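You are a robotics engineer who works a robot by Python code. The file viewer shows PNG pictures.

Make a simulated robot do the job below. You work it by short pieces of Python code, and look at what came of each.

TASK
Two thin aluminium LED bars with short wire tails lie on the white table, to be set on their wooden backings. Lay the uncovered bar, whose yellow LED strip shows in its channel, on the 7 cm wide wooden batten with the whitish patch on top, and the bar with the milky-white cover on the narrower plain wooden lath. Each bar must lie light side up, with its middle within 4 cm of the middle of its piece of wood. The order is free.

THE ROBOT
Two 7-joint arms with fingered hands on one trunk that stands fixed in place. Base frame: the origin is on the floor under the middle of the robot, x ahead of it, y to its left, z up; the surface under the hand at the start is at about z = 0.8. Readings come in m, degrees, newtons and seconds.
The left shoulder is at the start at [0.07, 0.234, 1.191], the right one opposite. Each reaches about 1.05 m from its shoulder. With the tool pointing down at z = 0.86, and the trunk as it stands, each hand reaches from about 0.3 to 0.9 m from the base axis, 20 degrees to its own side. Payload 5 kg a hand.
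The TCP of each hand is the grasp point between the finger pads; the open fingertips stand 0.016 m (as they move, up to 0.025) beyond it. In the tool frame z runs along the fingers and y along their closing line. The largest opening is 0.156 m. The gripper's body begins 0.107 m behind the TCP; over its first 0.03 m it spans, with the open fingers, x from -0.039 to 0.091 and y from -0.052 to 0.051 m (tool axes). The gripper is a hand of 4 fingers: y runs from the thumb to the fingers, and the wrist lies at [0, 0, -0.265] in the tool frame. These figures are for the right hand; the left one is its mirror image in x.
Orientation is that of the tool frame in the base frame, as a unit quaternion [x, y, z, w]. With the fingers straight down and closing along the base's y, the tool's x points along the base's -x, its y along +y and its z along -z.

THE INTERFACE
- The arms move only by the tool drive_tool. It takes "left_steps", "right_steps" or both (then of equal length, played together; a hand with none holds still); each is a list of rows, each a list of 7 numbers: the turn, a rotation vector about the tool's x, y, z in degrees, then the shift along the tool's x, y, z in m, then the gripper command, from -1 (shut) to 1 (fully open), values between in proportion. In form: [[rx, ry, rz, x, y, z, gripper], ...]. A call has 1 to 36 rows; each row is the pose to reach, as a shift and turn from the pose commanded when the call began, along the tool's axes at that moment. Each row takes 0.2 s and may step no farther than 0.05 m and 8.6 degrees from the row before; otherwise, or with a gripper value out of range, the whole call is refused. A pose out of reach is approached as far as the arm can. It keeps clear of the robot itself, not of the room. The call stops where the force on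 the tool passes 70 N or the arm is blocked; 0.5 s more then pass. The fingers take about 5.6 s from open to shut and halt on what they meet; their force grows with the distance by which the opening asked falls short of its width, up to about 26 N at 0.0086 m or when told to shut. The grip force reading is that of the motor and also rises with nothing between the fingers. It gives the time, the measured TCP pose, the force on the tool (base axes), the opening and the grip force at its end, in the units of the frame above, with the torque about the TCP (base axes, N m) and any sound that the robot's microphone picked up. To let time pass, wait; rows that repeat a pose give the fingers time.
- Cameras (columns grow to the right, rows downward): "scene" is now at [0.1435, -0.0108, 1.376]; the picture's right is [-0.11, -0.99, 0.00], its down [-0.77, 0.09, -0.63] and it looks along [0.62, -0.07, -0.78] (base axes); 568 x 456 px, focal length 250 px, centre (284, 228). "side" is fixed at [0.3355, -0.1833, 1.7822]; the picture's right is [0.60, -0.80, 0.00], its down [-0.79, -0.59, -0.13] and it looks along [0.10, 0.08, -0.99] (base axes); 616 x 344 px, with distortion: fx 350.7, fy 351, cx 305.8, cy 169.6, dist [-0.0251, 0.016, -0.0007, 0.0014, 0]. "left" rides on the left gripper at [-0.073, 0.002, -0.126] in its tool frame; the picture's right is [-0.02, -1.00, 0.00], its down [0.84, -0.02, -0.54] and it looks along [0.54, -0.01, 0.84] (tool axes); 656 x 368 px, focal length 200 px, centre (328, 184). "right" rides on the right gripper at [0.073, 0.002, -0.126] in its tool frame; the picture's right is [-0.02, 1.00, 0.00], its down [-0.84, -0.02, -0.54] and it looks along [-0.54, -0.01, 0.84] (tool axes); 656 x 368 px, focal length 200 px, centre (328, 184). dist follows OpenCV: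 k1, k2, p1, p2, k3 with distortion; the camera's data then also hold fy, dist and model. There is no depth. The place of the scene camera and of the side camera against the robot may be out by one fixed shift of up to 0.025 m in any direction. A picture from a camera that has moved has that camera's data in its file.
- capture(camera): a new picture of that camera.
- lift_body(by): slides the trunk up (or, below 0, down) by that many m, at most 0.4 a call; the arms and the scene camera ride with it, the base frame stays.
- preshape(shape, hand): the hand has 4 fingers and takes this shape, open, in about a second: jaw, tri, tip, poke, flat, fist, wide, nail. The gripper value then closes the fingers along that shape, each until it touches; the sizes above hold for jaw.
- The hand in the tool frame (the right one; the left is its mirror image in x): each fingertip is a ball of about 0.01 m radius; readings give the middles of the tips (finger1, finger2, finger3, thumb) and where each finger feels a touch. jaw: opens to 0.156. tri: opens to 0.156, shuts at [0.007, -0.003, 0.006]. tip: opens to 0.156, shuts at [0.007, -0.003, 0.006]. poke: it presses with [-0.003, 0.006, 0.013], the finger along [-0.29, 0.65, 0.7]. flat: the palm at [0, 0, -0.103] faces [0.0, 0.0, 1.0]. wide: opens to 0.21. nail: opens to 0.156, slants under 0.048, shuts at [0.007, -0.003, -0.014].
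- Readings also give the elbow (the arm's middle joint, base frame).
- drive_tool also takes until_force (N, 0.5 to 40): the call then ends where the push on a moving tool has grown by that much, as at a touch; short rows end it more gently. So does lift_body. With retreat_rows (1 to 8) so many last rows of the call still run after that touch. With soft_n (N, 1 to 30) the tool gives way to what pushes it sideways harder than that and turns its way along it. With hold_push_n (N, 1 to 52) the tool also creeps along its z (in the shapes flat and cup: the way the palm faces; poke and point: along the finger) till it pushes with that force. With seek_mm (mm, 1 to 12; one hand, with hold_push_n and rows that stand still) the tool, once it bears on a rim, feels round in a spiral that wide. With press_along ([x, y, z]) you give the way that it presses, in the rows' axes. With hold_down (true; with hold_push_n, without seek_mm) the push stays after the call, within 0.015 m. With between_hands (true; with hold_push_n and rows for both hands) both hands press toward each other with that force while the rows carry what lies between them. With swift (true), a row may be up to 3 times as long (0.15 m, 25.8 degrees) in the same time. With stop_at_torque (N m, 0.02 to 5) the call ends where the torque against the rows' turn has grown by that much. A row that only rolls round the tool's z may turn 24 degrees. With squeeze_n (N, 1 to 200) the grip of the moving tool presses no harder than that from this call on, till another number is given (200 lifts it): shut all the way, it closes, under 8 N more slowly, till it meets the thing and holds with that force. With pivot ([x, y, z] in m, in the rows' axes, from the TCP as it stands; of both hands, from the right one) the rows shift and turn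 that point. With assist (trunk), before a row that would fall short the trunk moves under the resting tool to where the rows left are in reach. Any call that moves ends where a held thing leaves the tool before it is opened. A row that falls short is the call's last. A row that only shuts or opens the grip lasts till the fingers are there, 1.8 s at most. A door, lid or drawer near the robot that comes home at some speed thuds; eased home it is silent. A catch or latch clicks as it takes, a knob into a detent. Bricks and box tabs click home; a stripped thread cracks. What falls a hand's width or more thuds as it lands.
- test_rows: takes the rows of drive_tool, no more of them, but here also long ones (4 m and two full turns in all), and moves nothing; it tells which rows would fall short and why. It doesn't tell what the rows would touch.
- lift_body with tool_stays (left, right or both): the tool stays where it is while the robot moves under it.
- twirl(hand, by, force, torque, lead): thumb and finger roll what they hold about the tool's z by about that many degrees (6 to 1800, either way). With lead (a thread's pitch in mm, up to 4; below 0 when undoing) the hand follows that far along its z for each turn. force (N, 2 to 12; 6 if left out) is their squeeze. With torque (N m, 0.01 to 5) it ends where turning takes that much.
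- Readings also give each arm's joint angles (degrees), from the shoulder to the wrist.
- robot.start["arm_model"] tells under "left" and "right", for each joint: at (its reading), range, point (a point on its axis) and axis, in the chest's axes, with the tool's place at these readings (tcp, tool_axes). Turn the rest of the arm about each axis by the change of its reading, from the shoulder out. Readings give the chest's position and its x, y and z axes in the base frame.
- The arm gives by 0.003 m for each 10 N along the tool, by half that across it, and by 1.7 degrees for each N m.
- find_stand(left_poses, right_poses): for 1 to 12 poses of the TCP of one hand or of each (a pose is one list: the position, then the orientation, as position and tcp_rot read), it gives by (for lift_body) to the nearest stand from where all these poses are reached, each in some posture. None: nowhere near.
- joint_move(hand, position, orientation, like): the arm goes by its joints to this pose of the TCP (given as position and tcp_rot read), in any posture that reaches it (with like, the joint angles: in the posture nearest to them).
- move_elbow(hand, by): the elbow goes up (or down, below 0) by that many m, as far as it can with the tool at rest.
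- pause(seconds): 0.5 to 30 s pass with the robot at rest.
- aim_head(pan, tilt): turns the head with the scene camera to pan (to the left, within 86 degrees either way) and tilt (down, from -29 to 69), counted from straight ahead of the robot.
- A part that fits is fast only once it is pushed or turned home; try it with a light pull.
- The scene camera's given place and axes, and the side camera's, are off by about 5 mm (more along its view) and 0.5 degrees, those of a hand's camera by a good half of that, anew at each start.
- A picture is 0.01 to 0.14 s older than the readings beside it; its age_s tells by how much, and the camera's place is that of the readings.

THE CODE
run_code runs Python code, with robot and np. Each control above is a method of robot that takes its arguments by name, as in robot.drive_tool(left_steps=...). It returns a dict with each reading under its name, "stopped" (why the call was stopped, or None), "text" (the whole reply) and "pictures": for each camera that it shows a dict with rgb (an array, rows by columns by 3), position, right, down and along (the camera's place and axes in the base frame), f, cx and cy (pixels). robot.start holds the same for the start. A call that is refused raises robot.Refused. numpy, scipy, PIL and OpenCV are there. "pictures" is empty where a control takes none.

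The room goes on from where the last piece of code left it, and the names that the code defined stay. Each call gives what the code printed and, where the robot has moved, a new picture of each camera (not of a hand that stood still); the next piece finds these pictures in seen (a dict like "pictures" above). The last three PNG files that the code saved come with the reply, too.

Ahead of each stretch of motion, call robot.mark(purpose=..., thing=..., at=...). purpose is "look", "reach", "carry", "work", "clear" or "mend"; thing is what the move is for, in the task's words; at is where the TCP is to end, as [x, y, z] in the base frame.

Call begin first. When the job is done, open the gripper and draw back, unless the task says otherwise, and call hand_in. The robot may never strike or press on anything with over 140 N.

Request:
begin()

```text
The code runs in /workdir/runs/start0.
t: 0.0
left_position: [0.6247, 0.1857, 1.0884]
left_tcp_rot: [0.0, 1.0, 0.0, 0.0]
left_contact_force: [0.3, 0.2, -0.6]
left_torque: [-0.04, -0.05, 0.0]
left_gripper_width: 0.156
left_grip_force: 0.1
left_shape: jaw
left_fingertips: [[-0.0217, 0.0883, 0.0056], [0.0218, 0.0878, 0.0055], [0.0224, -0.0877, 0.0065], [-0.0221, -0.0878, 0.0052]]
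left_joint angles: [83.8, 43.0, -59.9, 84.6, -97.6, 115.1, -51.3]
left_elbow: [0.3462, 0.4536, 1.1763]
right_position: [0.6527, -0.3287, 1.0809]
right_tcp_rot: [0.0, 1.0, -0.001, 0.0]
right_contact_force: [-0.1, 0.5, -0.8]
right_torque: [0.06, 0.04, 0.01]
right_gripper_width: 0.1558
right_grip_force: 0.0
right_shape: jaw
right_fingertips: [[0.022, 0.0865, 0.0057], [-0.0222, 0.0878, 0.0056], [-0.0222, -0.087, 0.0062], [0.0216, -0.0863, 0.0065]]
right_joint angles: [80.8, 52.7, -55.3, 77.6, -102.3, 115.2, 110.4]
right_elbow: [0.3064, -0.4971, 1.171]
trunk travel left (down, up): [-0.577, 0.363]
chest position: [-0.0004, -0.0003, 1.1925]
chest axes: [[1.0, 0.0004, -0.0002], [-0.0004, 1.0, 0.0001], [0.0002, -0.0001, 1.0]]
head pan, tilt: [-6.6, 51.1]
at 0 s; pictures: scene, right, left, side
```

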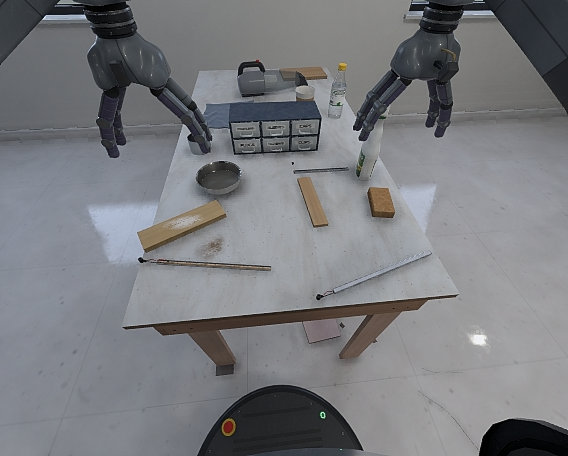

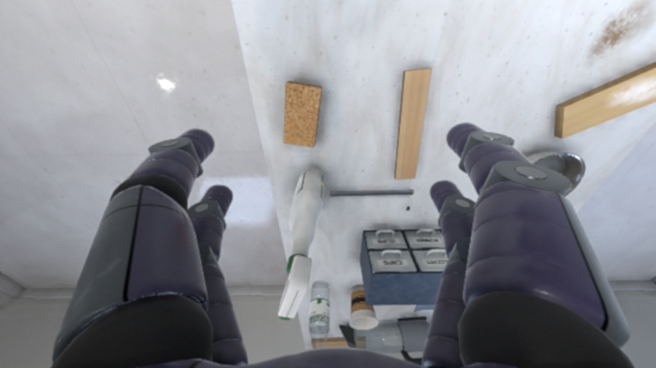

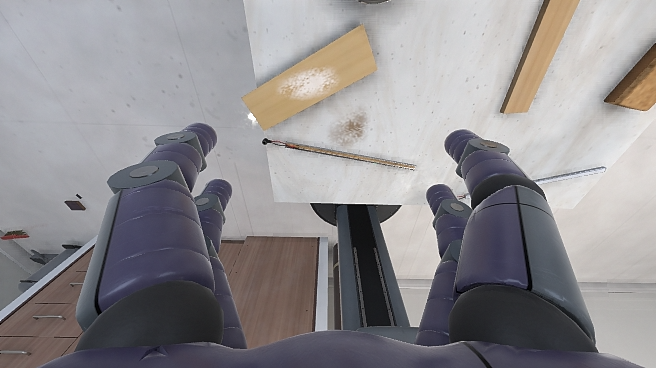

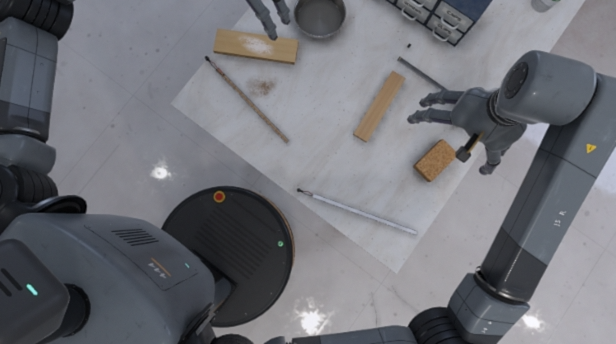

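```python
from PIL import Image
import cv2, os
print(robot.start.keys())
P=robot.start['pictures']
for k,v in P.items():
    print(k,{a:(b if a!='rgb' else b.shape) for a,b in v.items()})
print(robot.start['arm_model'])
def crop(pic,box,s,name):
    im=Image.fromarray(pic['rgb']).crop(box)
    im=im.resize((im.width*s,im.height*s),Image.BICUBIC); im.save(name)
crop(P['scene'],(110,150,290,310),6,'a.png')
crop(P['scene'],(280,150,460,310),6,'b.png')
crop(P['left'],(230,10,440,190),6,'c.png')
print(os.listdir('.'))
```

```text
dict_keys(['stopped', 'text', 't', 'left_position', 'left_tcp_rot', 'left_contact_force', 'left_torque', 'left_gripper_width', 'left_grip_force', 'left_shape', 'left_fingertips', 'left_joint angles', 'left_elbow', 'right_position', 'right_tcp_rot', 'right_contact_force', 'right_torque', 'right_gripper_width', 'right_grip_force', 'right_shape', 'right_fingertips', 'right_joint angles', 'right_elbow', 'trunk travel left (down, up)', 'chest position', 'chest axes', 'head pan, tilt', 'pictures', 'arm_model'])
scene {'position': array([ 0.1435, -0.0108,  1.376 ]), 'right': array([-0.1137, -0.9935,  0.    ]), 'down': array([-0.773 ,  0.0885, -0.6282]), 'along': array([ 0.6241, -0.0714, -0.778 ]), 'f': 249.9, 'cx': 284.0, 'cy': 228.0, 'age_s': 0.087, 'rgb': (456, 568, 3)}
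right {'position': array([ 0.5811, -0.3265,  1.2061]), 'right': array([ 2.410e-02,  9.997e-01, -5.000e-04]), 'down': array([ 0.8384, -0.0199,  0.5447]), 'along': array([ 0.5446, -0.0136, -0.8386]), 'f': 199.6, 'cx': 328.0, 'cy': 184.0, 'age_s': 0.075, 'rgb': (368, 656, 3)}
left {'position': array([0.6993, 0.1882, 1.214 ]), 'right': array([ 2.490e-02, -9.997e-01,  7.000e-04]), 'down': array([-0.8387, -0.0205,  0.5442]), 'along': array([-0.544 , -0.0142, -0.839 ]), 'f': 199.6, 'cx': 328.0, 'cy': 184.0, 'age_s': 0.11, 'rgb': (368, 656, 3)}
side {'position': array([ 0.3355, -0.1833,  1.7822]), 'right': array([ 0.5988, -0.8009,  0.    ]), 'down': array([-0.7942, -0.5938, -0.1288]), 'along': array([ 0.1032,  0.0772, -0.9917]), 'f': 350.7, 'cx': 305.8, 'cy': 169.6, 'fy': 351.0, 'dist': array([-0.0251,  0.016 , -0.0007,  0.0014,  0.    ]), 'model': 'radial', 'age_s': 0.092, 'rgb': (344, 616, 3)}
{'left': {'at': [83.78, 43.03, -59.94, 84.58, -97.6, 115.12, -51.32], 'range': [[-66.0, 170.0], [-23.0, 147.0], [-147.0, 147.0], [2.0, 144.0], [-164.0, 164.0], [-115.0, 115.0], [-172.0, 172.0]], 'point': [[0.0698, 0.1571, 0.0001], [0.0698, 0.2337, 0.0001], [0.1464, 0.3056, -0.0083], [0.3462, 0.4526, -0.0135], [0.4636, 0.4004, 0.04], [0.6244, 0.185, 0.1621], [0.6244, 0.185, 0.1071]], 'axis': [[0.0, -1.0, 0.0001], [0.1082, 0.0001, 0.9941], [-0.7268, -0.6823, 0.0791], [0.2461, -0.3662, -0.8974], [-0.7071, 0.5654, -0.4247], [0.6246, 0.781, 0.0], [-0.0002, 0.0002, 1.0]], 'slides': [False, False, False, False, False, False, False], 'tcp': [0.6245, 0.1849, -0.1025], 'tool_axes': [[-1.0, -0.0005, -0.0002], [-0.0005, 1.0, -0.0002], [0.0002, -0.0002, -1.0]]}, 'right': {'at': [80.8, 52.67, -55.34, 77.58, -102.31, 115.16, 110.44], 'range': [[-66.0, 170.0], [-23.0, 147.0], [-147.0, 147.0], [2.0, 144.0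], [-164.0, 164.0], [-115.0, 115.0], [-172.0, 172.0]], 'point': [[0.0698, -0.1569, 0.0001], [0.0698, -0.2335, 0.0001], [0.1329, -0.3174, -0.0101], [0.3043, -0.4966, -0.0189], [0.433, -0.4829, 0.0323], [0.653, -0.3285, 0.1545], [0.653, -0.3285, 0.0995]], 'axis': [[0.0, -1.0, 0.0001], [-0.1597, -0.0001, -0.9872], [0.5986, -0.7952, -0.0968], [-0.315, -0.3448, 0.8843], [0.8481, 0.316, 0.4253], [-0.3491, 0.9371, -0.0002], [0.0002, -0.0001, -1.0]], 'slides': [False, False, False, False, False, False, False], 'tcp': [0.6531, -0.3285, -0.1101], 'tool_axes': [[-1.0, 0.0001, -0.0002], [0.0001, 1.0, -0.0001], [0.0002, -0.0001, -1.0]]}}
['now.json', '.link', '.new', 'a.png', '.mark', 'c.png', '.shown', 'printed.txt', 'pics', 'b.png']
at 0 s; pictures: a.png, b.png, c.png
```

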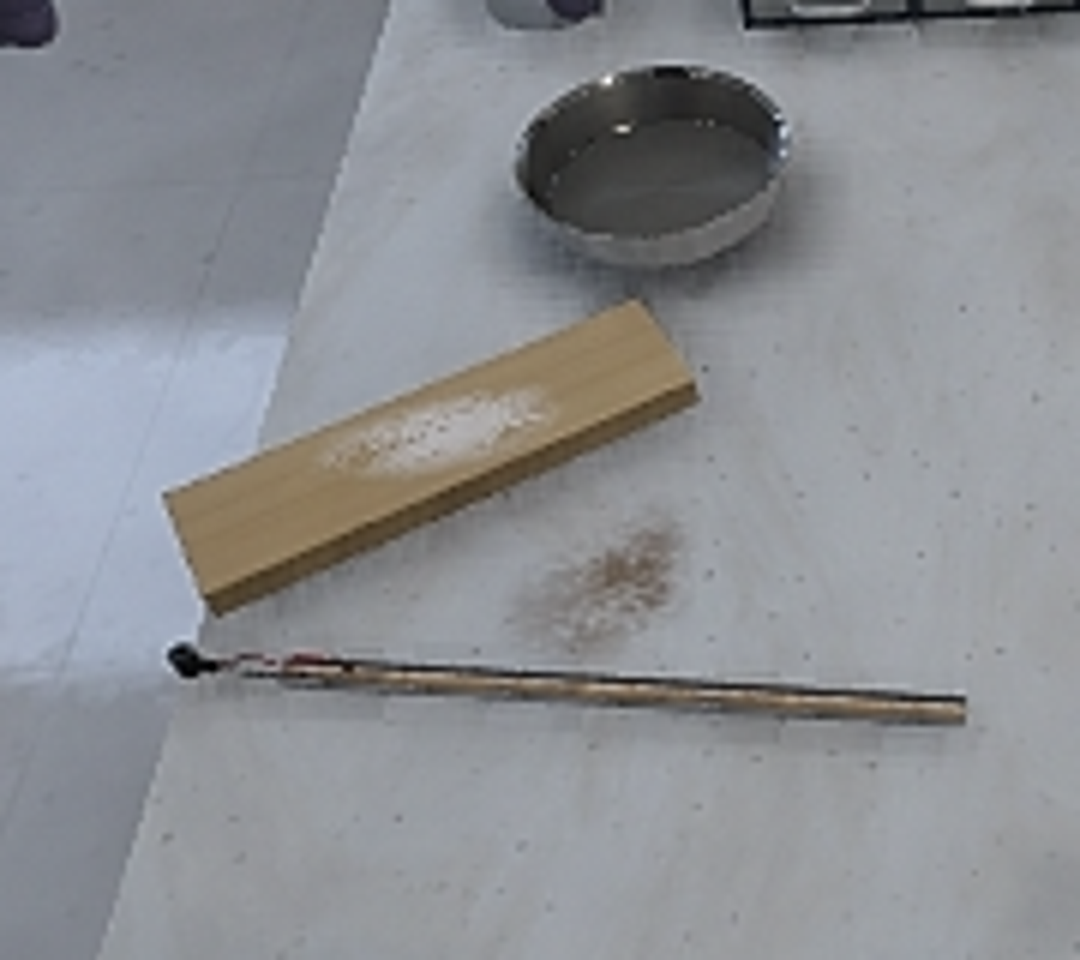

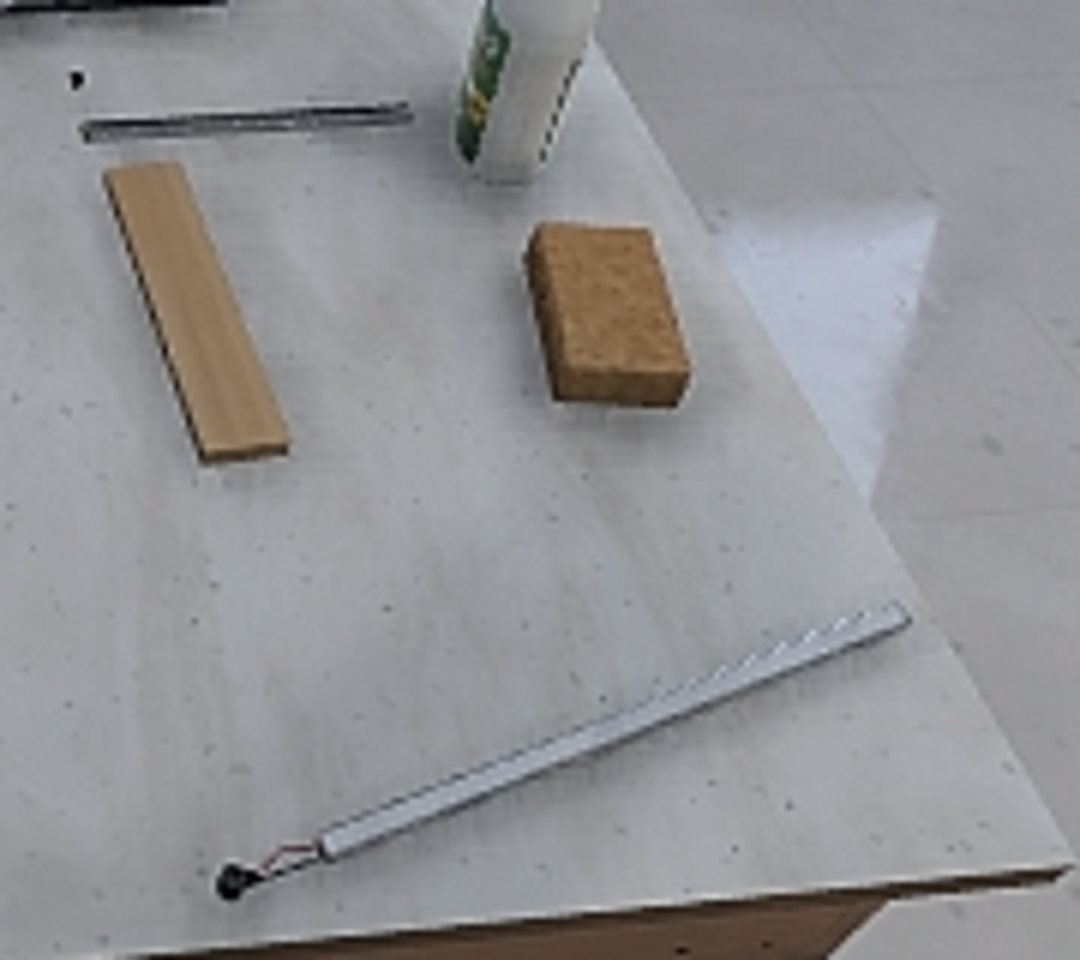

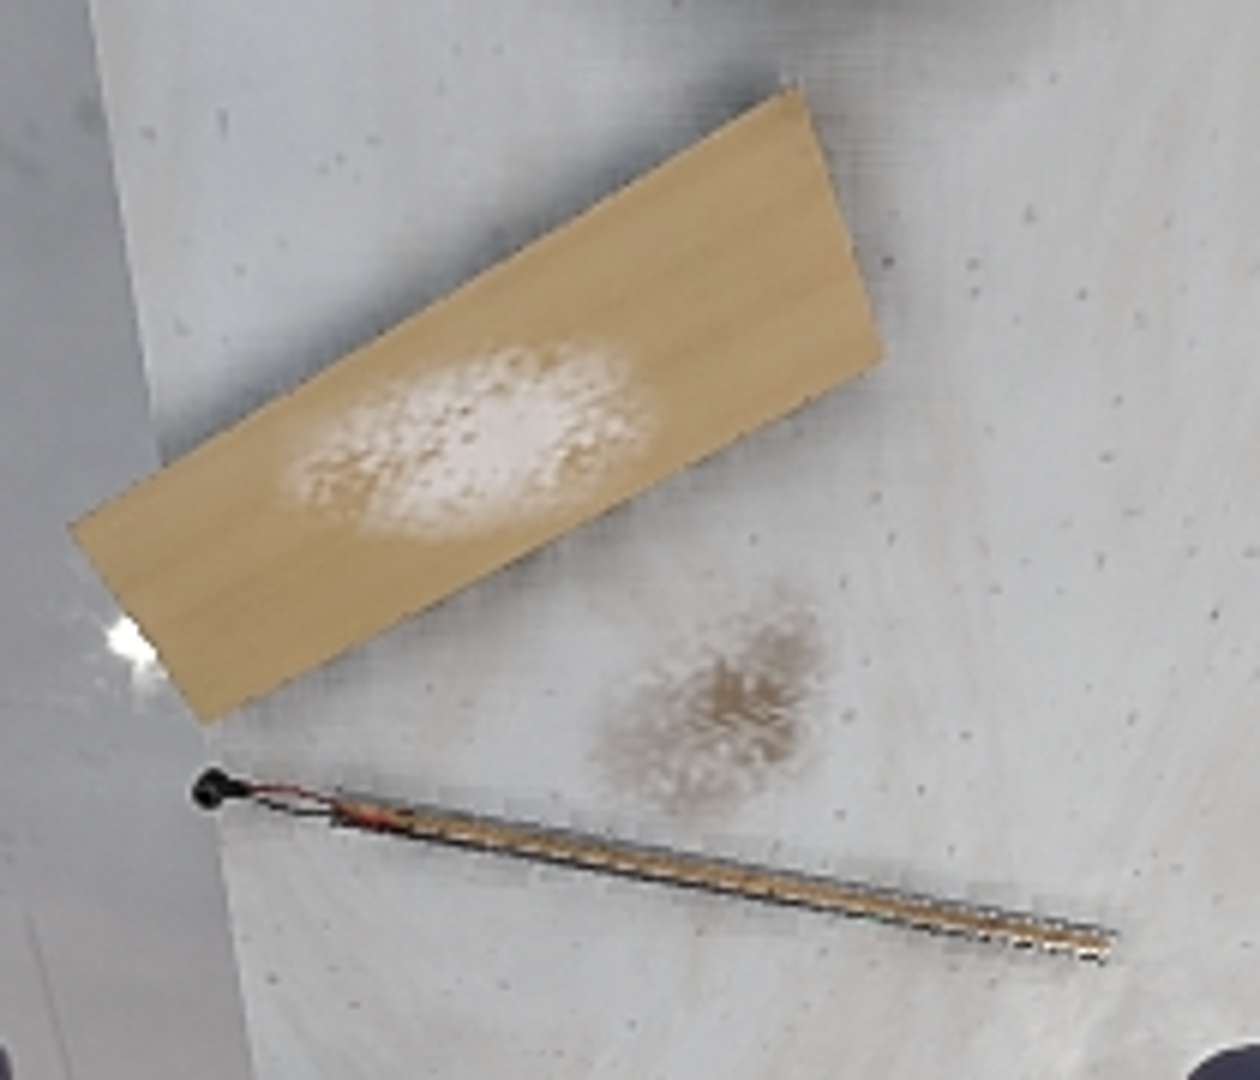

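```python
crop(P['side'],(190,10,330,160),7,'a.png')
crop(P['side'],(280,50,440,260),6,'b.png')
crop(P['left'],(440,0,656,210),5,'c.png')
```

```text
at 0 s; pictures: a.png, b.png, c.png
```

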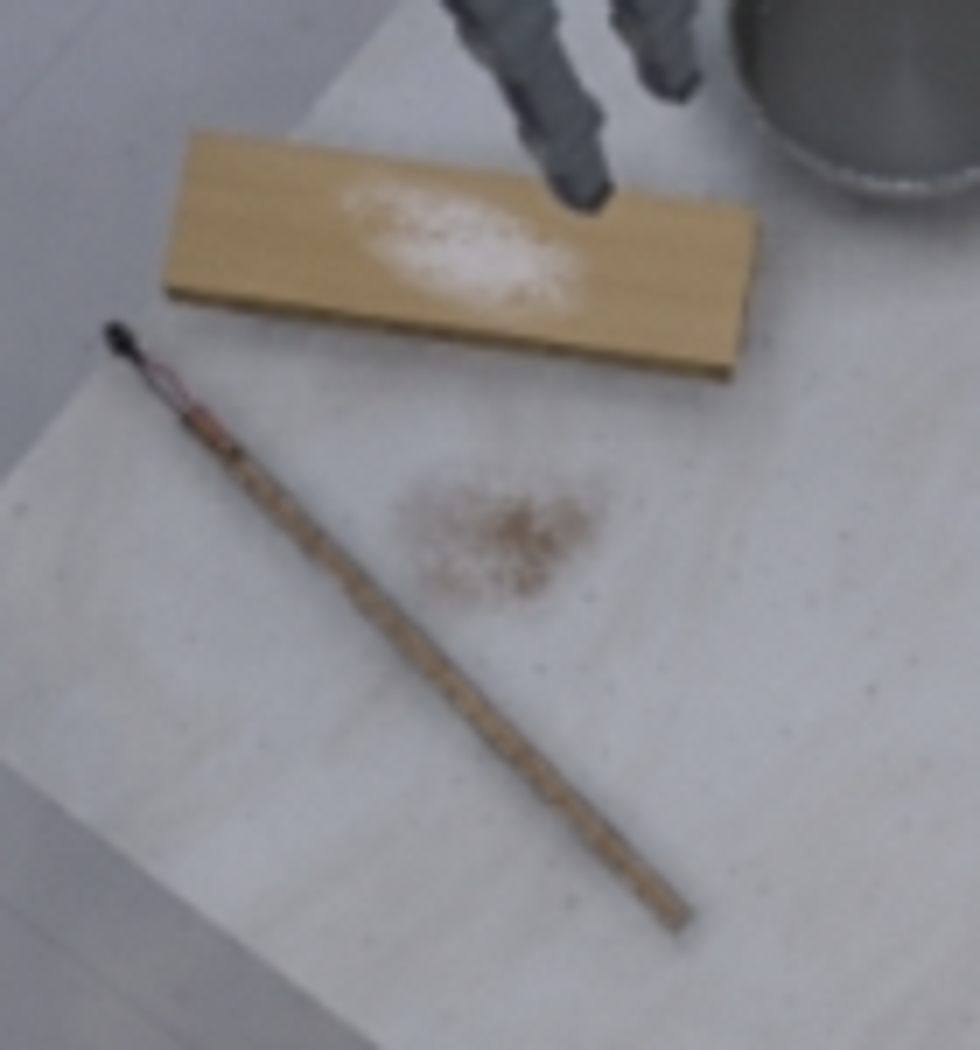

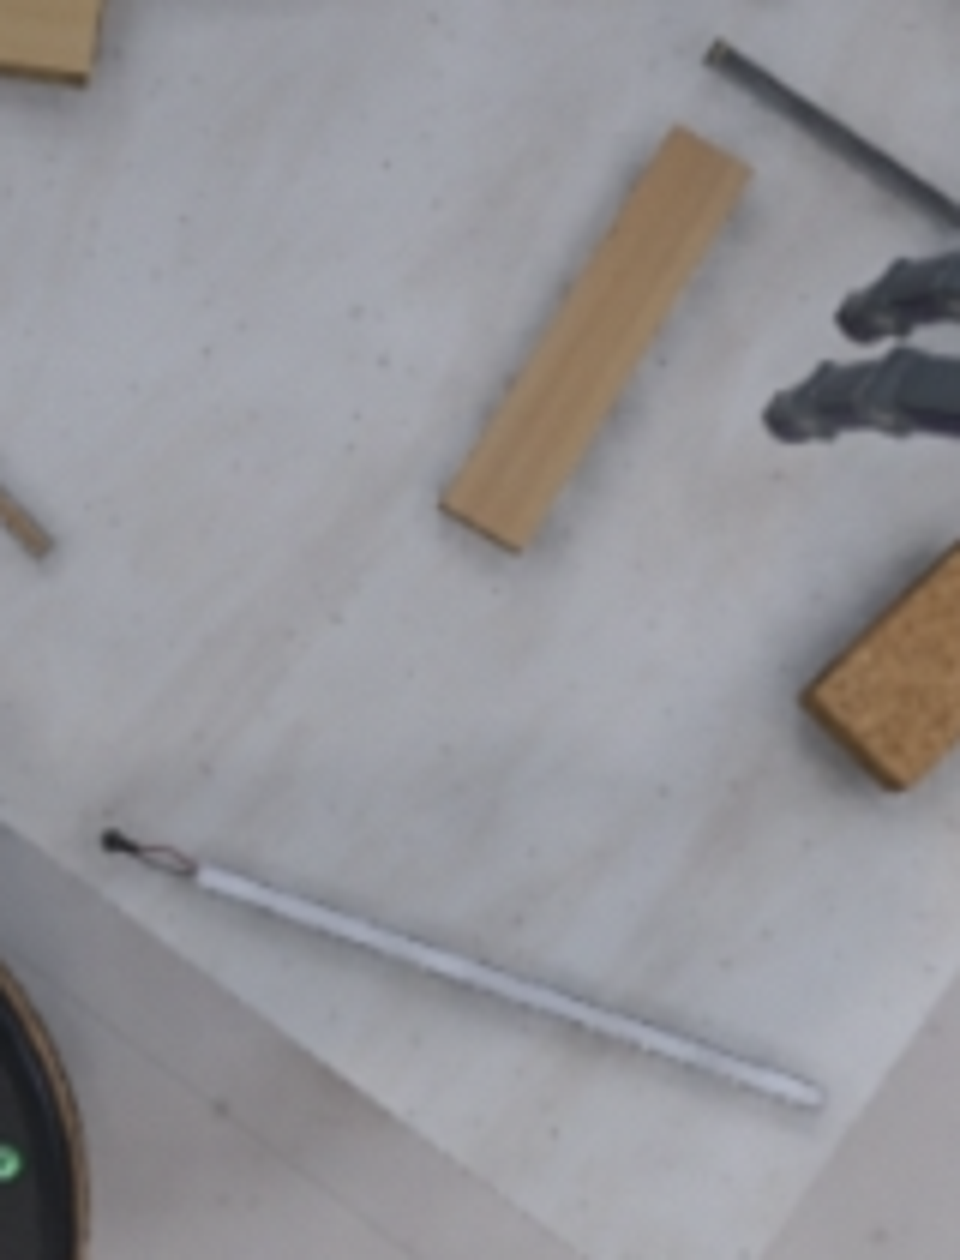

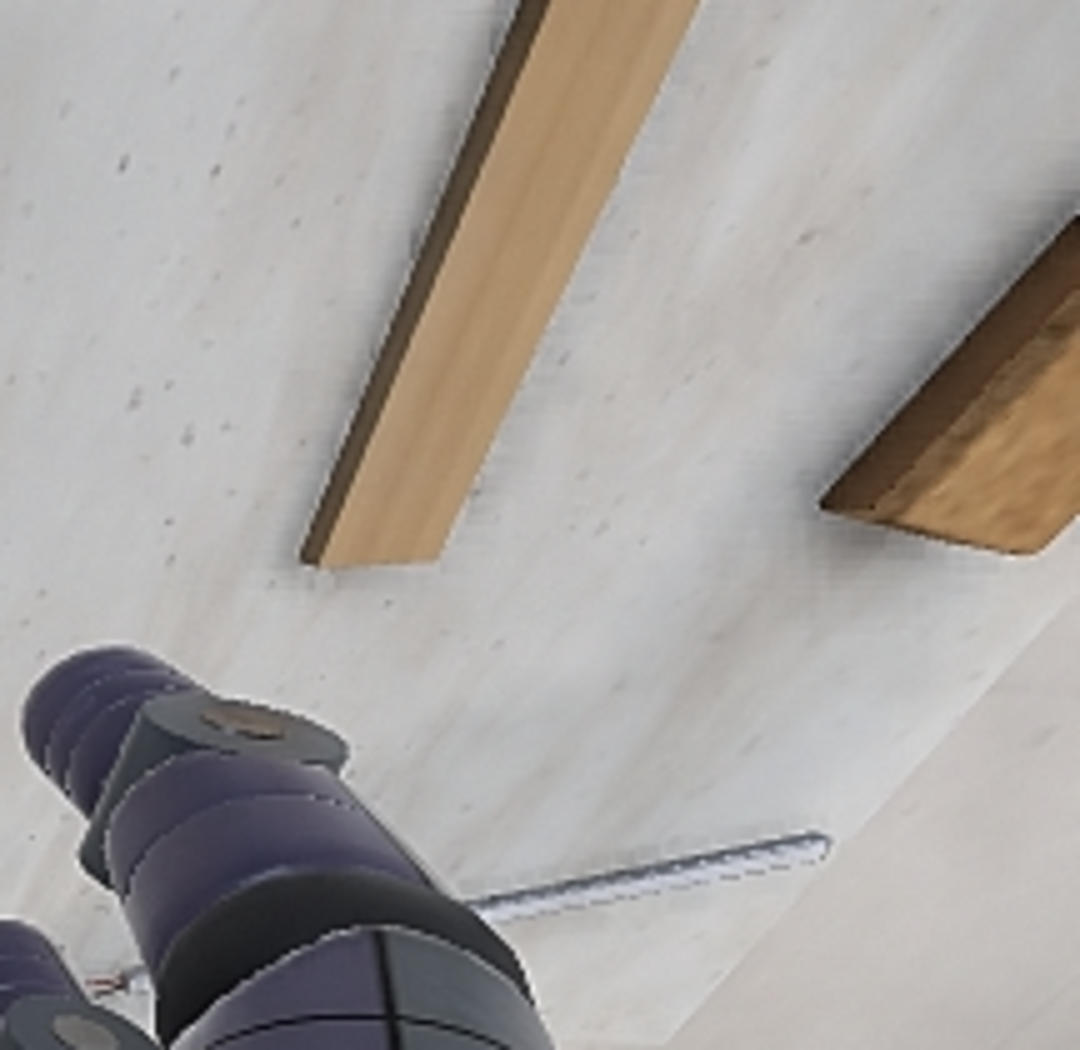

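```python
crop(P['right'],(270,50,450,220),6,'a.png')
crop(P['right'],(530,20,656,160),6,'b.png')
```

```text
at 0 s; pictures: a.png, b.png
```

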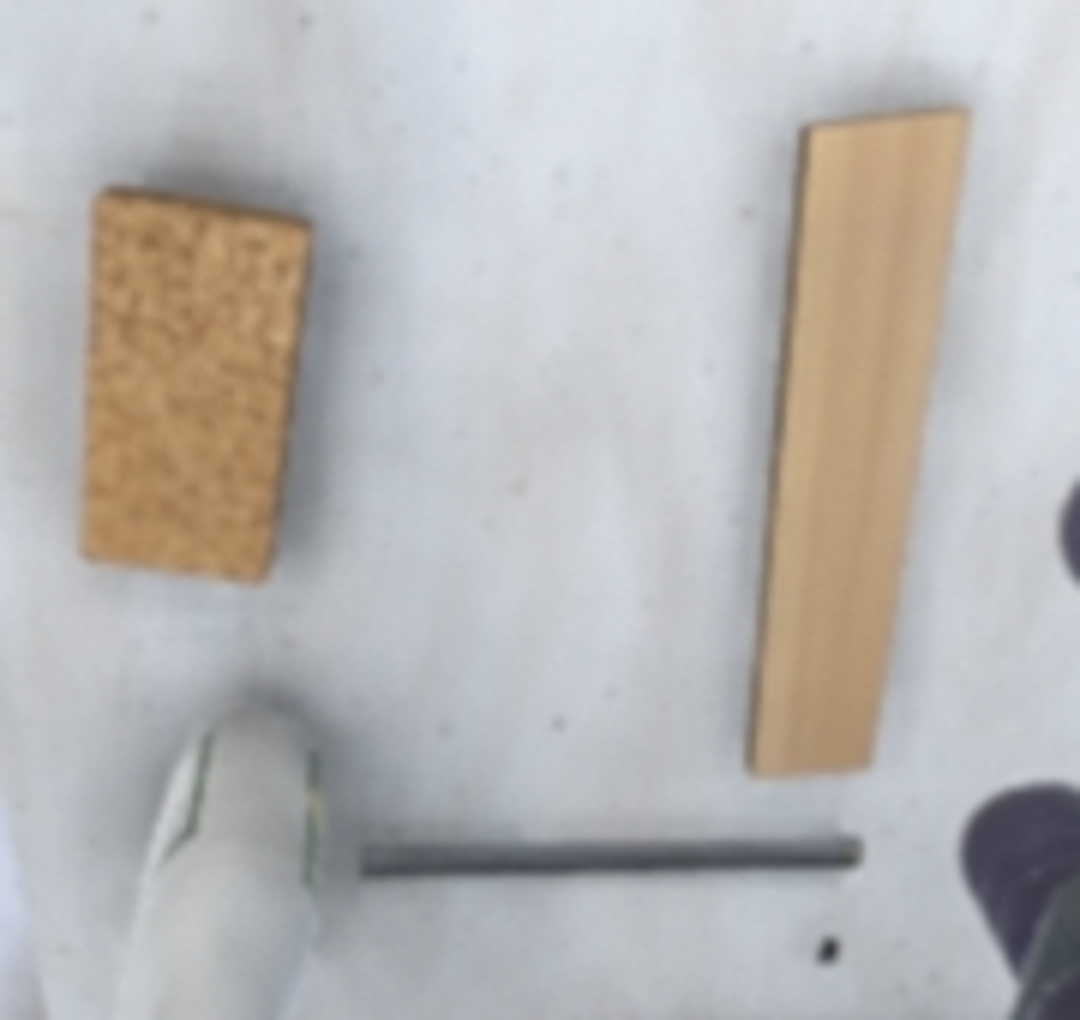

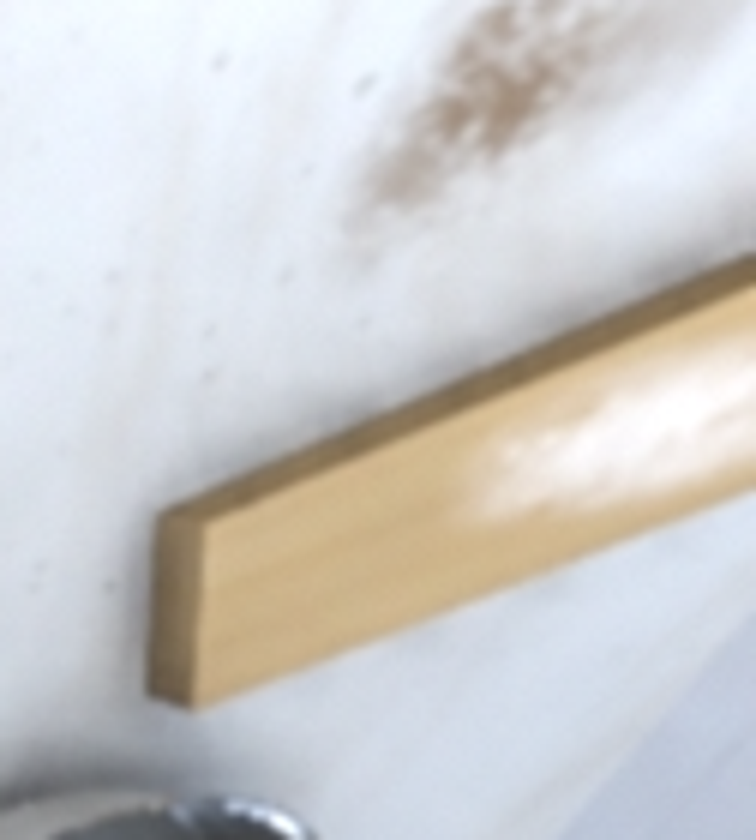

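```python
from scipy.spatial.transform import Rotation as Rot
from scipy.optimize import least_squares
np.set_printoptions(precision=4,suppress=True)
def camR(c):
    R=np.array([c['right'],c['down'],c['along']],float).T
    u,s,vt=np.linalg.svd(R); return u@vt
def proj(c,X,dp=np.zeros(3),dr=np.zeros(3)):
    R=Rot.from_rotvec(dr).as_matrix()@camR(c)
    q=(np.asarray(X,float)-c['position']-dp)@R
    x=q[...,0]/q[...,2]; y=q[...,1]/q[...,2]
    if 'dist' in c:
        k1,k2,p1,p2,k3=c['dist']; r2=x*x+y*y; g=1+k1*r2+k2*r2*r2
        x,y=x*g+2*p1*x*y+p2*(r2+2*x*x), y*g+p1*(r2+2*y*y)+2*p2*x*y
    return np.stack([c['f']*x+c['cx'],c.get('fy',c['f'])*y+c['cy']],-1)
def ray(c,uv,dp=np.zeros(3),dr=np.zeros(3)):
    x=(uv[0]-c['cx'])/c['f']; y=(uv[1]-c['cy'])/c.get('fy',c['f'])
    if 'dist' in c:
        x,y=cv2.undistortPoints(np.array([[[x,y]]],float),np.eye(3),np.array(c['dist']))[0,0]
    R=Rot.from_rotvec(dr).as_matrix()@camR(c)
    return c['position']+dp, R@np.array([x,y,1])
def onz(c,uv,z,dp=np.zeros(3),dr=np.zeros(3)):
    o,d=ray(c,uv,dp,dr); return o+d*(z-o[2])/d[2]
def C(o,s): return lambda x,y:(o[0]+x/s,o[1]+y/s)
sa=C((110,150),6); sb=C((280,150),6); la=C((230,10),6); da=C((190,10),7); db=C((280,50),6); lb=C((440,0),5); ra=C((270,50),6); rb=C((530,20),6)
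obs={
'bat_FL':{'scene':sa(163,495),'left':la(68,527),'side':da(193,128)},
'bat_NL':{'scene':sa(206,597),'left':la(205,727),'side':da(163,284)},
'bat_FR':{'scene':sa(637,297),'left':la(797,84),'side':da(757,209),'right':rb(194,712)},
'bat_NR':{'scene':sa(696,379),'left':la(886,355),'side':da(735,366),'right':rb(206,520)},
'bat_NRb':{'scene':sa(699,399),'right':rb(159,514)},
'lath_NL':{'scene':sb(201,450),'left':lb(320,568),'side':db(441,503),'right':ra(970,108)},
'lath_NR':{'scene':sb(290,442),'left':lb(440,559),'side':db(520,549),'right':ra(806,128)},
'lath_FL':{'scene':sb(106,169),'side':db(677,123),'right':ra(870,770)},
'lath_FR':{'scene':sb(180,162),'side':db(754,169),'right':ra(753,777)},
'lath_NLb':{'scene':sb(202,464),'left':lb(300,560)},
'A_tip':{'scene':sa(966,708),'left':la(1112,945),'side':da(683,922)},
'A_tail':{'scene':sa(285,667),'left':la(335,810),'side':da(192,413)},
'A_plug':{'scene':sa(183,659),'left':la(210,788),'side':da(117,336)},
'B_tip':{'scene':sb(905,611),'left':lb(829,847),'side':db(823,1097)},
'B_tail':{'scene':sb(326,845),'side':db(199,875)},
'B_plug':{'scene':sb(232,881),'side':db(112,840)},
'screw':{'scene':sb(77,79),'right':ra(828,950),'side':(408.7,46)},
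'rod_L':{'scene':sb(83,130),'right':ra(860,851),'side':db(712,50)},
}
cams=['scene','side','left','right']; names=list(obs)
def res(p):
    r=[]
    for i,n in enumerate(names):
        X=p[24+3*i:27+3*i]
        for c,uv in obs[n].items():
            j=cams.index(c)
            r+=list((proj(P[c],X,p[6*j:6*j+3],p[6*j+3:6*j+6])-uv)/0.5)
    for j,c in enumerate(cams):
        sp,sr=(0.015,0.5) if j<2 else (0.003,0.3)
        r+=list(p[6*j:6*j+3]/sp)+list(p[6*j+3:6*j+6]/np.radians(sr))
    return np.array(r)
p0=np.concatenate([np.zeros(24)]+[onz(P['scene'],obs[n]['scene'],0.8) for n in names])
s=least_squares(res,p0)
print(s.cost)
cal={c:(s.x[6*j:6*j+3],s.x[6*j+3:6*j+6]) for j,c in enumerate(cams)}
for c in cams: print(c,cal[c][0],np.degrees(cal[c][1]))
pts={n:s.x[24+3*i:27+3*i] for i,n in enumerate(names)}
for n in names: print(n,pts[n])
for a,b in [('bat_FL','bat_NL'),('bat_FR','bat_NR'),('bat_FL','bat_FR'),('lath_NL','lath_NR'),('lath_NL','lath_FL'),('A_tail','A_tip'),('B_tail','B_tip')]:
    d=pts[b]-pts[a]; print(a,b,np.linalg.norm(d),np.degrees(np.arctan2(d[1],d[0])))
```

```text
10.478249348647873
scene [ 0.0021 -0.002  -0.0022] [-0.5231 -0.6088  0.6145]
side [ 0.0099  0.002  -0.0014] [-0.0262  0.0517 -0.1662]
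left [-0.0022  0.0008  0.0009] [ 0.2232  0.2133 -0.177 ]
right [ 0.0017 -0.0008 -0.0007] [-0.0923 -0.0246 -0.186 ]
bat_FL [0.6249 0.3493 0.8192]
bat_NL [0.5633 0.3159 0.8195]
bat_FR [0.7368 0.1371 0.8197]
bat_NR [0.676  0.1043 0.8191]
bat_NRb [0.6769 0.1053 0.8037]
lath_NL [ 0.6071 -0.1533  0.8148]
lath_NR [ 0.611  -0.1981  0.8139]
lath_FL [ 0.8265 -0.1357  0.814 ]
lath_FR [ 0.8297 -0.1793  0.8129]
lath_NLb [ 0.6074 -0.1533  0.8039]
A_tip [ 0.4801 -0.0174  0.8059]
A_tail [0.5295 0.2777 0.8078]
A_plug [0.5371 0.3219 0.8095]
B_tip [ 0.4871 -0.4557  0.8088]
B_tail [ 0.3993 -0.1663  0.8115]
B_plug [ 0.388  -0.125   0.8121]
screw [ 0.9208 -0.131   0.8076]
rod_L [ 0.87   -0.1282  0.8078]
bat_FL bat_NL 0.07010652107217967 -151.55718016201166
bat_FR bat_NR 0.06908673966177012 -151.6399195441043
bat_FL bat_FR 0.2398674960000421 -62.19539213655434
lath_NL lath_NR 0.04497301622521223 -84.97806464282559
lath_NL lath_FL 0.22013777962326583 4.563665297312127
A_tail A_tip 0.29920534878998184 -99.50921387295489
B_tail B_tip 0.3024514749339799 -73.12009276859028
at 0 s; pictures: none, as the robot has not moved
```

```python
ZT=0.802
st=dict(robot.start)
def Rz_down(xdeg):
    a=np.radians(xdeg); x=np.array([np.cos(a),np.sin(a),0]); z=np.array([0,0,-1.]); return Rot.from_matrix(np.array([x,np.cross(z,x),z]).T)
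def pose(h): return np.array(st[h+'_position'],float),Rot.from_quat(st[h+'_tcp_rot'])
def G(w): return float(np.clip(2*w/0.156-1,-1,1))
def mkrows(h,seq,base=None):
    p0,R0=base or pose(h)
    return [[*map(float,(R0.inv()*R).as_rotvec(degrees=True)),*map(float,R0.inv().apply(np.asarray(p)-p0)),float(g)] for p,R,g in seq]
def ease(t): t=np.clip(t,0,1); return t*t*(3-2*t)
def bez(cp,t):
    cp=[np.asarray(c,float) for c in cp]
    while len(cp)>1: cp=[a*(1-t)+b*t for a,b in zip(cp[:-1],cp[1:])]
    return cp[0]
def path(h,cps,R1,g,n,rwin=(0,1),base=None):
    p0,R0=base or pose(h); rv=(R0.inv()*R1).as_rotvec(); seq=[]
    for i in range(1,n+1):
        t=i/n
        seq.append((bez([p0]+list(cps),ease(t)),R0*Rot.from_rotvec(rv*ease((t-rwin[0])/(rwin[1]-rwin[0]))),g(t) if callable(g) else g))
    return mkrows(h,seq,base)
def chk(rows):
    r=np.array([[0]*7]+rows); 
    return np.linalg.norm(np.diff(r[:,3:6],axis=0),axis=1).max(), np.linalg.norm(np.diff(r[:,:3],axis=0),axis=1).max()
def upd(r,h=None):
    st.update(r)
    if h:
        print('t',r['t'],'stopped',r['stopped'])
        for k in r:
            if k.startswith(h) or k not in robot.start: print(' ',k,r[k])
    return r
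def unit(d): a=np.radians(d); return np.array([np.cos(a),np.sin(a),0])
A_mid=(pts['A_tip']+pts['A_tail'])/2; B_mid=(pts['B_tip']+pts['B_tail'])/2
bat=np.mean([pts['bat_'+k] for k in ['FL','NL','FR','NR']],0); lath=np.mean([pts['lath_'+k] for k in ['FL','NL','FR','NR']],0)
print(A_mid,B_mid,bat,lath)
RA=Rz_down(260.5); RA2=Rz_down(298); RB=Rz_down(287); RB2=Rz_down(4.7)
def at(p,z): return np.array([p[0],p[1],z])
print(robot.test_rows(left_steps=mkrows('left',[(at(A_mid,.86),RA,0),(at(A_mid,.80),RA,0),(at(A_mid,.87),RA,0),(at(bat,.87),RA2,0),(at(bat,.82),RA2,0),(at(bat,.98),RA2,0)]))['text'])
print(robot.test_rows(right_steps=mkrows('right',[(at(B_mid,.86),RB,0),(at(B_mid,.80),RB,0),(at(B_mid,.87),RB,0),(at(lath,.87),RB2,0),(at(lath,.81),RB2,0),(at(lath,.98),RB2,0)]))['text'])
print(robot.test_rows(right_steps=mkrows('right',[(at(B_mid,.86),Rz_down(107),0),(at(B_mid,.80),Rz_down(107),0),(at(lath,.87),Rz_down(184.7),0),(at(lath,.81),Rz_down(184.7),0)]))['text'])
# other things
for n,c,uv,z in [('bowl','side',(320,15),0.85),('bowl near rim','side',(320,38),0.85),('rodR','right',ra(362,862),0.806),('rodLn','right',ra(860,836),0.806),('rodLf','right',ra(860,868),0.806),('bottle base','scene',sb(510,182),ZT),('cork','side',(436,160),0.83)]:
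    print(n,onz(P[c],uv,z,*cal[c]))
```

```text
[0.5048 0.1301 0.8069] [ 0.4432 -0.311   0.8101] [0.6503 0.2266 0.8194] [ 0.7186 -0.1666  0.8139]
every row is in reach
left fingertips at the last pose, as now bent (base frame): [[0.562, 0.204, 0.974], [0.583, 0.165, 0.974], [0.738, 0.248, 0.974], [0.718, 0.287, 0.974]]
right hand would fall short: row 4, 5, 6 (row 4: joint 6, 7 at its end (1 is at the shoulder); short by 0.128 m and 117.0 degrees; another posture of the arm reaches the last pose; with assist the robot looks for a place from which the rows are in reach)
right fingertips at the last pose, as now bent (base frame): [[0.748, -0.251, 0.974], [0.704, -0.255, 0.974], [0.69, -0.081, 0.975], [0.734, -0.078, 0.975]]
right hand would fall short: row 1, 2 (row 1: joint 6, 7 at its end (1 is at the shoulder); short by 0.066 m and 16.0 degrees; another posture of the arm reaches the last pose; with assist the robot looks for a place from which the rows are in reach)
right fingertips at the last pose, as now bent (base frame): [[0.69, -0.081, 0.805], [0.734, -0.077, 0.805], [0.748, -0.251, 0.804], [0.704, -0.254, 0.804]]
bowl [0.8214 0.1226 0.85  ]
bowl near rim [0.7653 0.0813 0.85  ]
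rodR [ 0.8709 -0.3303  0.806 ]
rodLn [ 0.8632 -0.1288  0.806 ]
rodLf [ 0.8792 -0.1255  0.806 ]
bottle base [ 0.8054 -0.3739  0.802 ]
cork [ 0.6783 -0.3794  0.83  ]
at 0 s; pictures: scene, side
```

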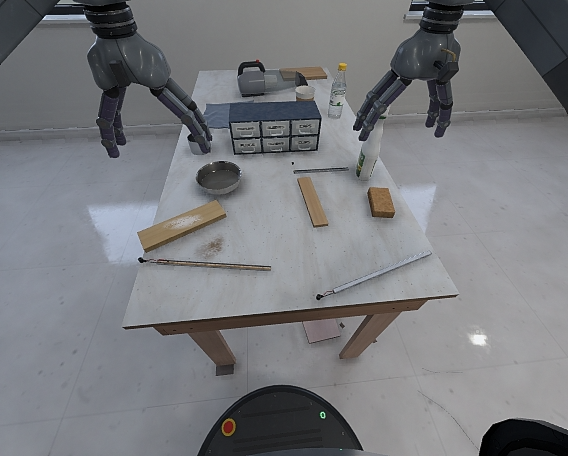

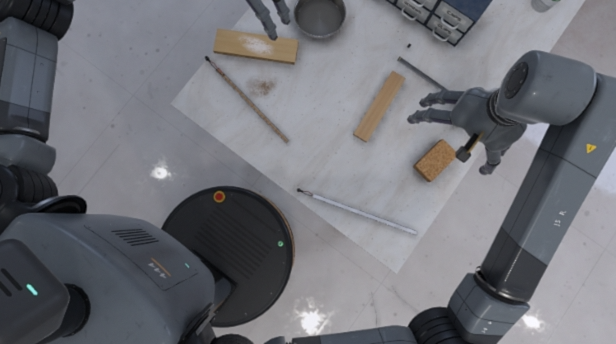

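```python
rows=mkrows('right',[(at(B_mid,.86),RB,0),(at(B_mid,.80),RB,0),(at(B_mid,.87),RB,0),(at(lath,.87),RB2,0),(at(lath,.81),RB2,0),(at(lath,.98),RB2,0)])
for r in rows[3:]: r[:3]=[0,0,-184.7]
print(np.array(rows)); print(robot.test_rows(right_steps=rows)['text'])
gA=A_mid+0.004*unit(80.5)
offL=np.array([-0.007,-0.003,0]); offR=np.array([0.007,-0.003,0])
hov=at(gA,0.85)-RA.apply(offL)
rows=path('left',[at(hov,0.95),hov],RA,lambda t:1+(G(0.026)-1)*min(1,t*1.1),24,rwin=(0,0.9))
print(chk(rows)); tr=robot.test_rows(left_steps=rows)['text']; print(tr)
if tr.startswith('every'):
    robot.mark(purpose='reach',thing='uncovered LED bar',at=[float(v) for v in at(hov,ZT)])
    upd(robot.preshape(shape='nail',hand='left'),'left')
    upd(robot.drive_tool(left_steps=rows),'left')
```

```text
[[  -0.0792   -0.107  -107.        0.2095    0.0182    0.2209    0.    ]
 [  -0.0792   -0.107  -107.        0.2095    0.0183    0.2809    0.    ]
 [  -0.0792   -0.107  -107.        0.2095    0.0182    0.2109    0.    ]
 [   0.        0.     -184.7      -0.0659    0.1625    0.2106    0.    ]
 [   0.        0.     -184.7      -0.0659    0.1627    0.2706    0.    ]
 [   0.        0.     -184.7      -0.0659    0.1623    0.1006    0.    ]]
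every row is in reach
right fingertips at the last pose, as now bent (base frame): [[0.748, -0.251, 0.974], [0.704, -0.255, 0.974], [0.69, -0.081, 0.974], [0.734, -0.078, 0.974]]
(np.float64(0.01835383407718617), np.float64(5.5819703233754865))
every row is in reach
left fingertips at the last pose, as now bent (base frame): [[0.418, 0.163, 0.844], [0.411, 0.12, 0.844], [0.585, 0.091, 0.844], [0.592, 0.134, 0.844]]
t 0.9 stopped None
  left_position [0.6248, 0.1854, 1.0884]
  left_tcp_rot [0.0, 1.0, 0.0, 0.0]
  left_contact_force [-0.2, -0.6, -0.6]
  left_torque [0.02, 0.03, -0.02]
  left_gripper_width 0.156
  left_grip_force 0.0
  left_shape nail
  left_fingertips [[-0.0217, 0.0883, 0.0056], [0.0218, 0.0878, 0.0055], [0.0224, -0.0877, 0.0065], [-0.0221, -0.0878, 0.0052]]
  left_joint angles [83.8, 43.0, -59.9, 84.6, -97.6, 115.1, -51.3]
  left_elbow [0.3462, 0.4536, 1.1763]
t 6.2 stopped None
  left_position [0.502, 0.1264, 0.8491]
  left_tcp_rot [-0.645, 0.764, 0.003, -0.001]
  left_contact_force [-0.1, 0.6, -0.5]
  left_torque [-0.02, 0.0, -0.01]
  left_gripper_width 0.0244
  left_grip_force 0.1
  left_shape nail
  left_fingertips [[-0.0222, 0.0207, -0.0147], [0.0224, 0.0208, -0.0144], [0.0219, -0.0209, -0.0137], [-0.022, -0.0221, -0.0144]]
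  left_joint angles [71.1, 53.3, -78.8, 110.4, -101.9, 90.3, 46.2]
  left_elbow [0.2956, 0.497, 1.1201]
  left joints allow a turn about the tool's z of [220.0, -120.0]
at 6 s; pictures: scene, left, side
```

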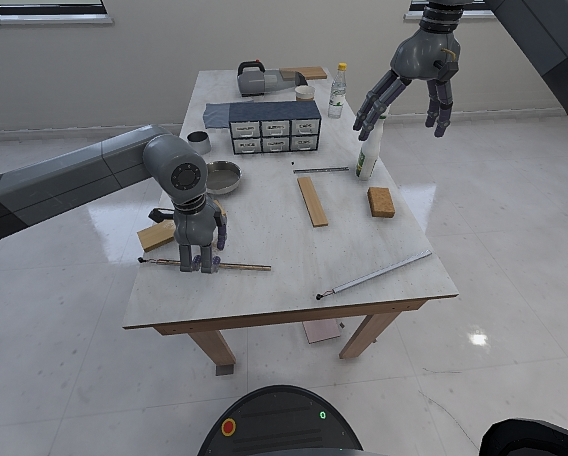

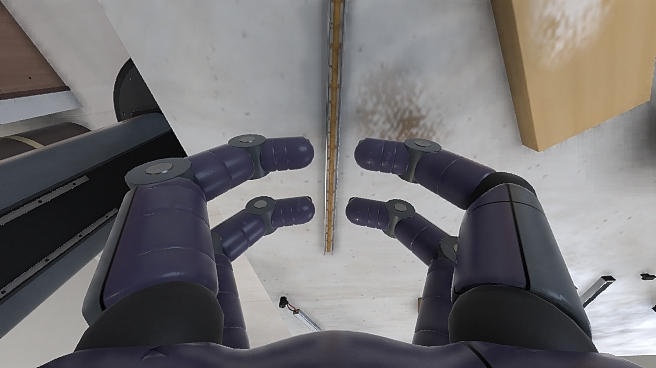

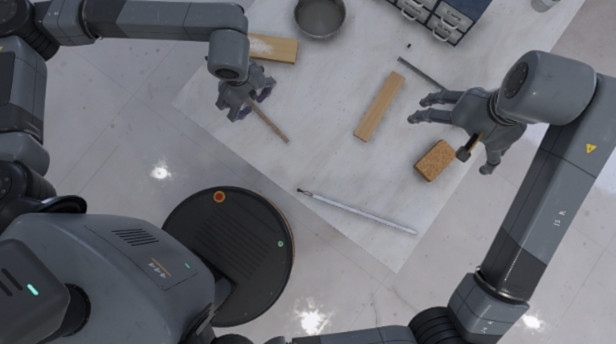

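```python
L1=seen['left']; print({a:b for a,b in L1.items() if a!='rgb'})
crop(L1,(270,0,400,140),8,'a.png'); crop(L1,(270,130,400,270),8,'b.png')
p,R=pose('left')
for t in st['left_fingertips']: print(p+R.apply(t),proj(L1,p+R.apply(t)))
for v in (10,50,100,150,200,240):
    print(v,L1['rgb'][v,318:350].mean(1).astype(int))
```

```text
{'position': array([0.5129, 0.2   , 0.9752]), 'right': array([ 0.9893, -0.1459, -0.0034]), 'down': array([-0.1208, -0.8313,  0.5426]), 'along': array([-0.082 , -0.5364, -0.84  ]), 'f': 199.6, 'cx': 328.0, 'cy': 184.0, 'age_s': 0.107}
[0.4854 0.1517 0.864 ] [295.5195 156.2787]
[0.4778 0.1078 0.8636] [299.4917 211.7902]
[0.519  0.1013 0.8626] [356.2778 211.5053]
[0.5276 0.1443 0.8634] [365.4591 157.7005]
10 [119 114 111 104  95  93  93  93  91  91 103  94  66  96  96  69  65  75
  83  84  81  72  90  97 101  58  87 104 131 109 112 114]
50 [115 112 109 102  94  96  92  93  95  86  93  75 100 100  74  59  66  60
  58  55  60  81  81  69  84 106 110 116 120 119 119 121]
100 [113 110 109  99  93  90  85  88  83  99  55  79  89  70  71  77  86  72
  66  95  92  69  81 115 104 111 113 118 119 128 133 133]
150 [135 132 129 122 115 111 106 111 215  77 123 117  70  88  75  87  99 128
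 108  82 110 124 126 130 131 136 139 143 147 151 155 156]
200 [155 151 147 141 140 126 106 255  81  54  85 104  99 112 118 152 103 123
 168 147 152 156 156 161 164 169 173 175 176 186 193  27]
240 [165 162 155 152 153 146 164  97  95  72 104 111 108  88  89 120 136 144
 146 152 157 167 174 177 181 184 183 185 184 184 185 184]
at 6 s; pictures: a.png, b.png
```

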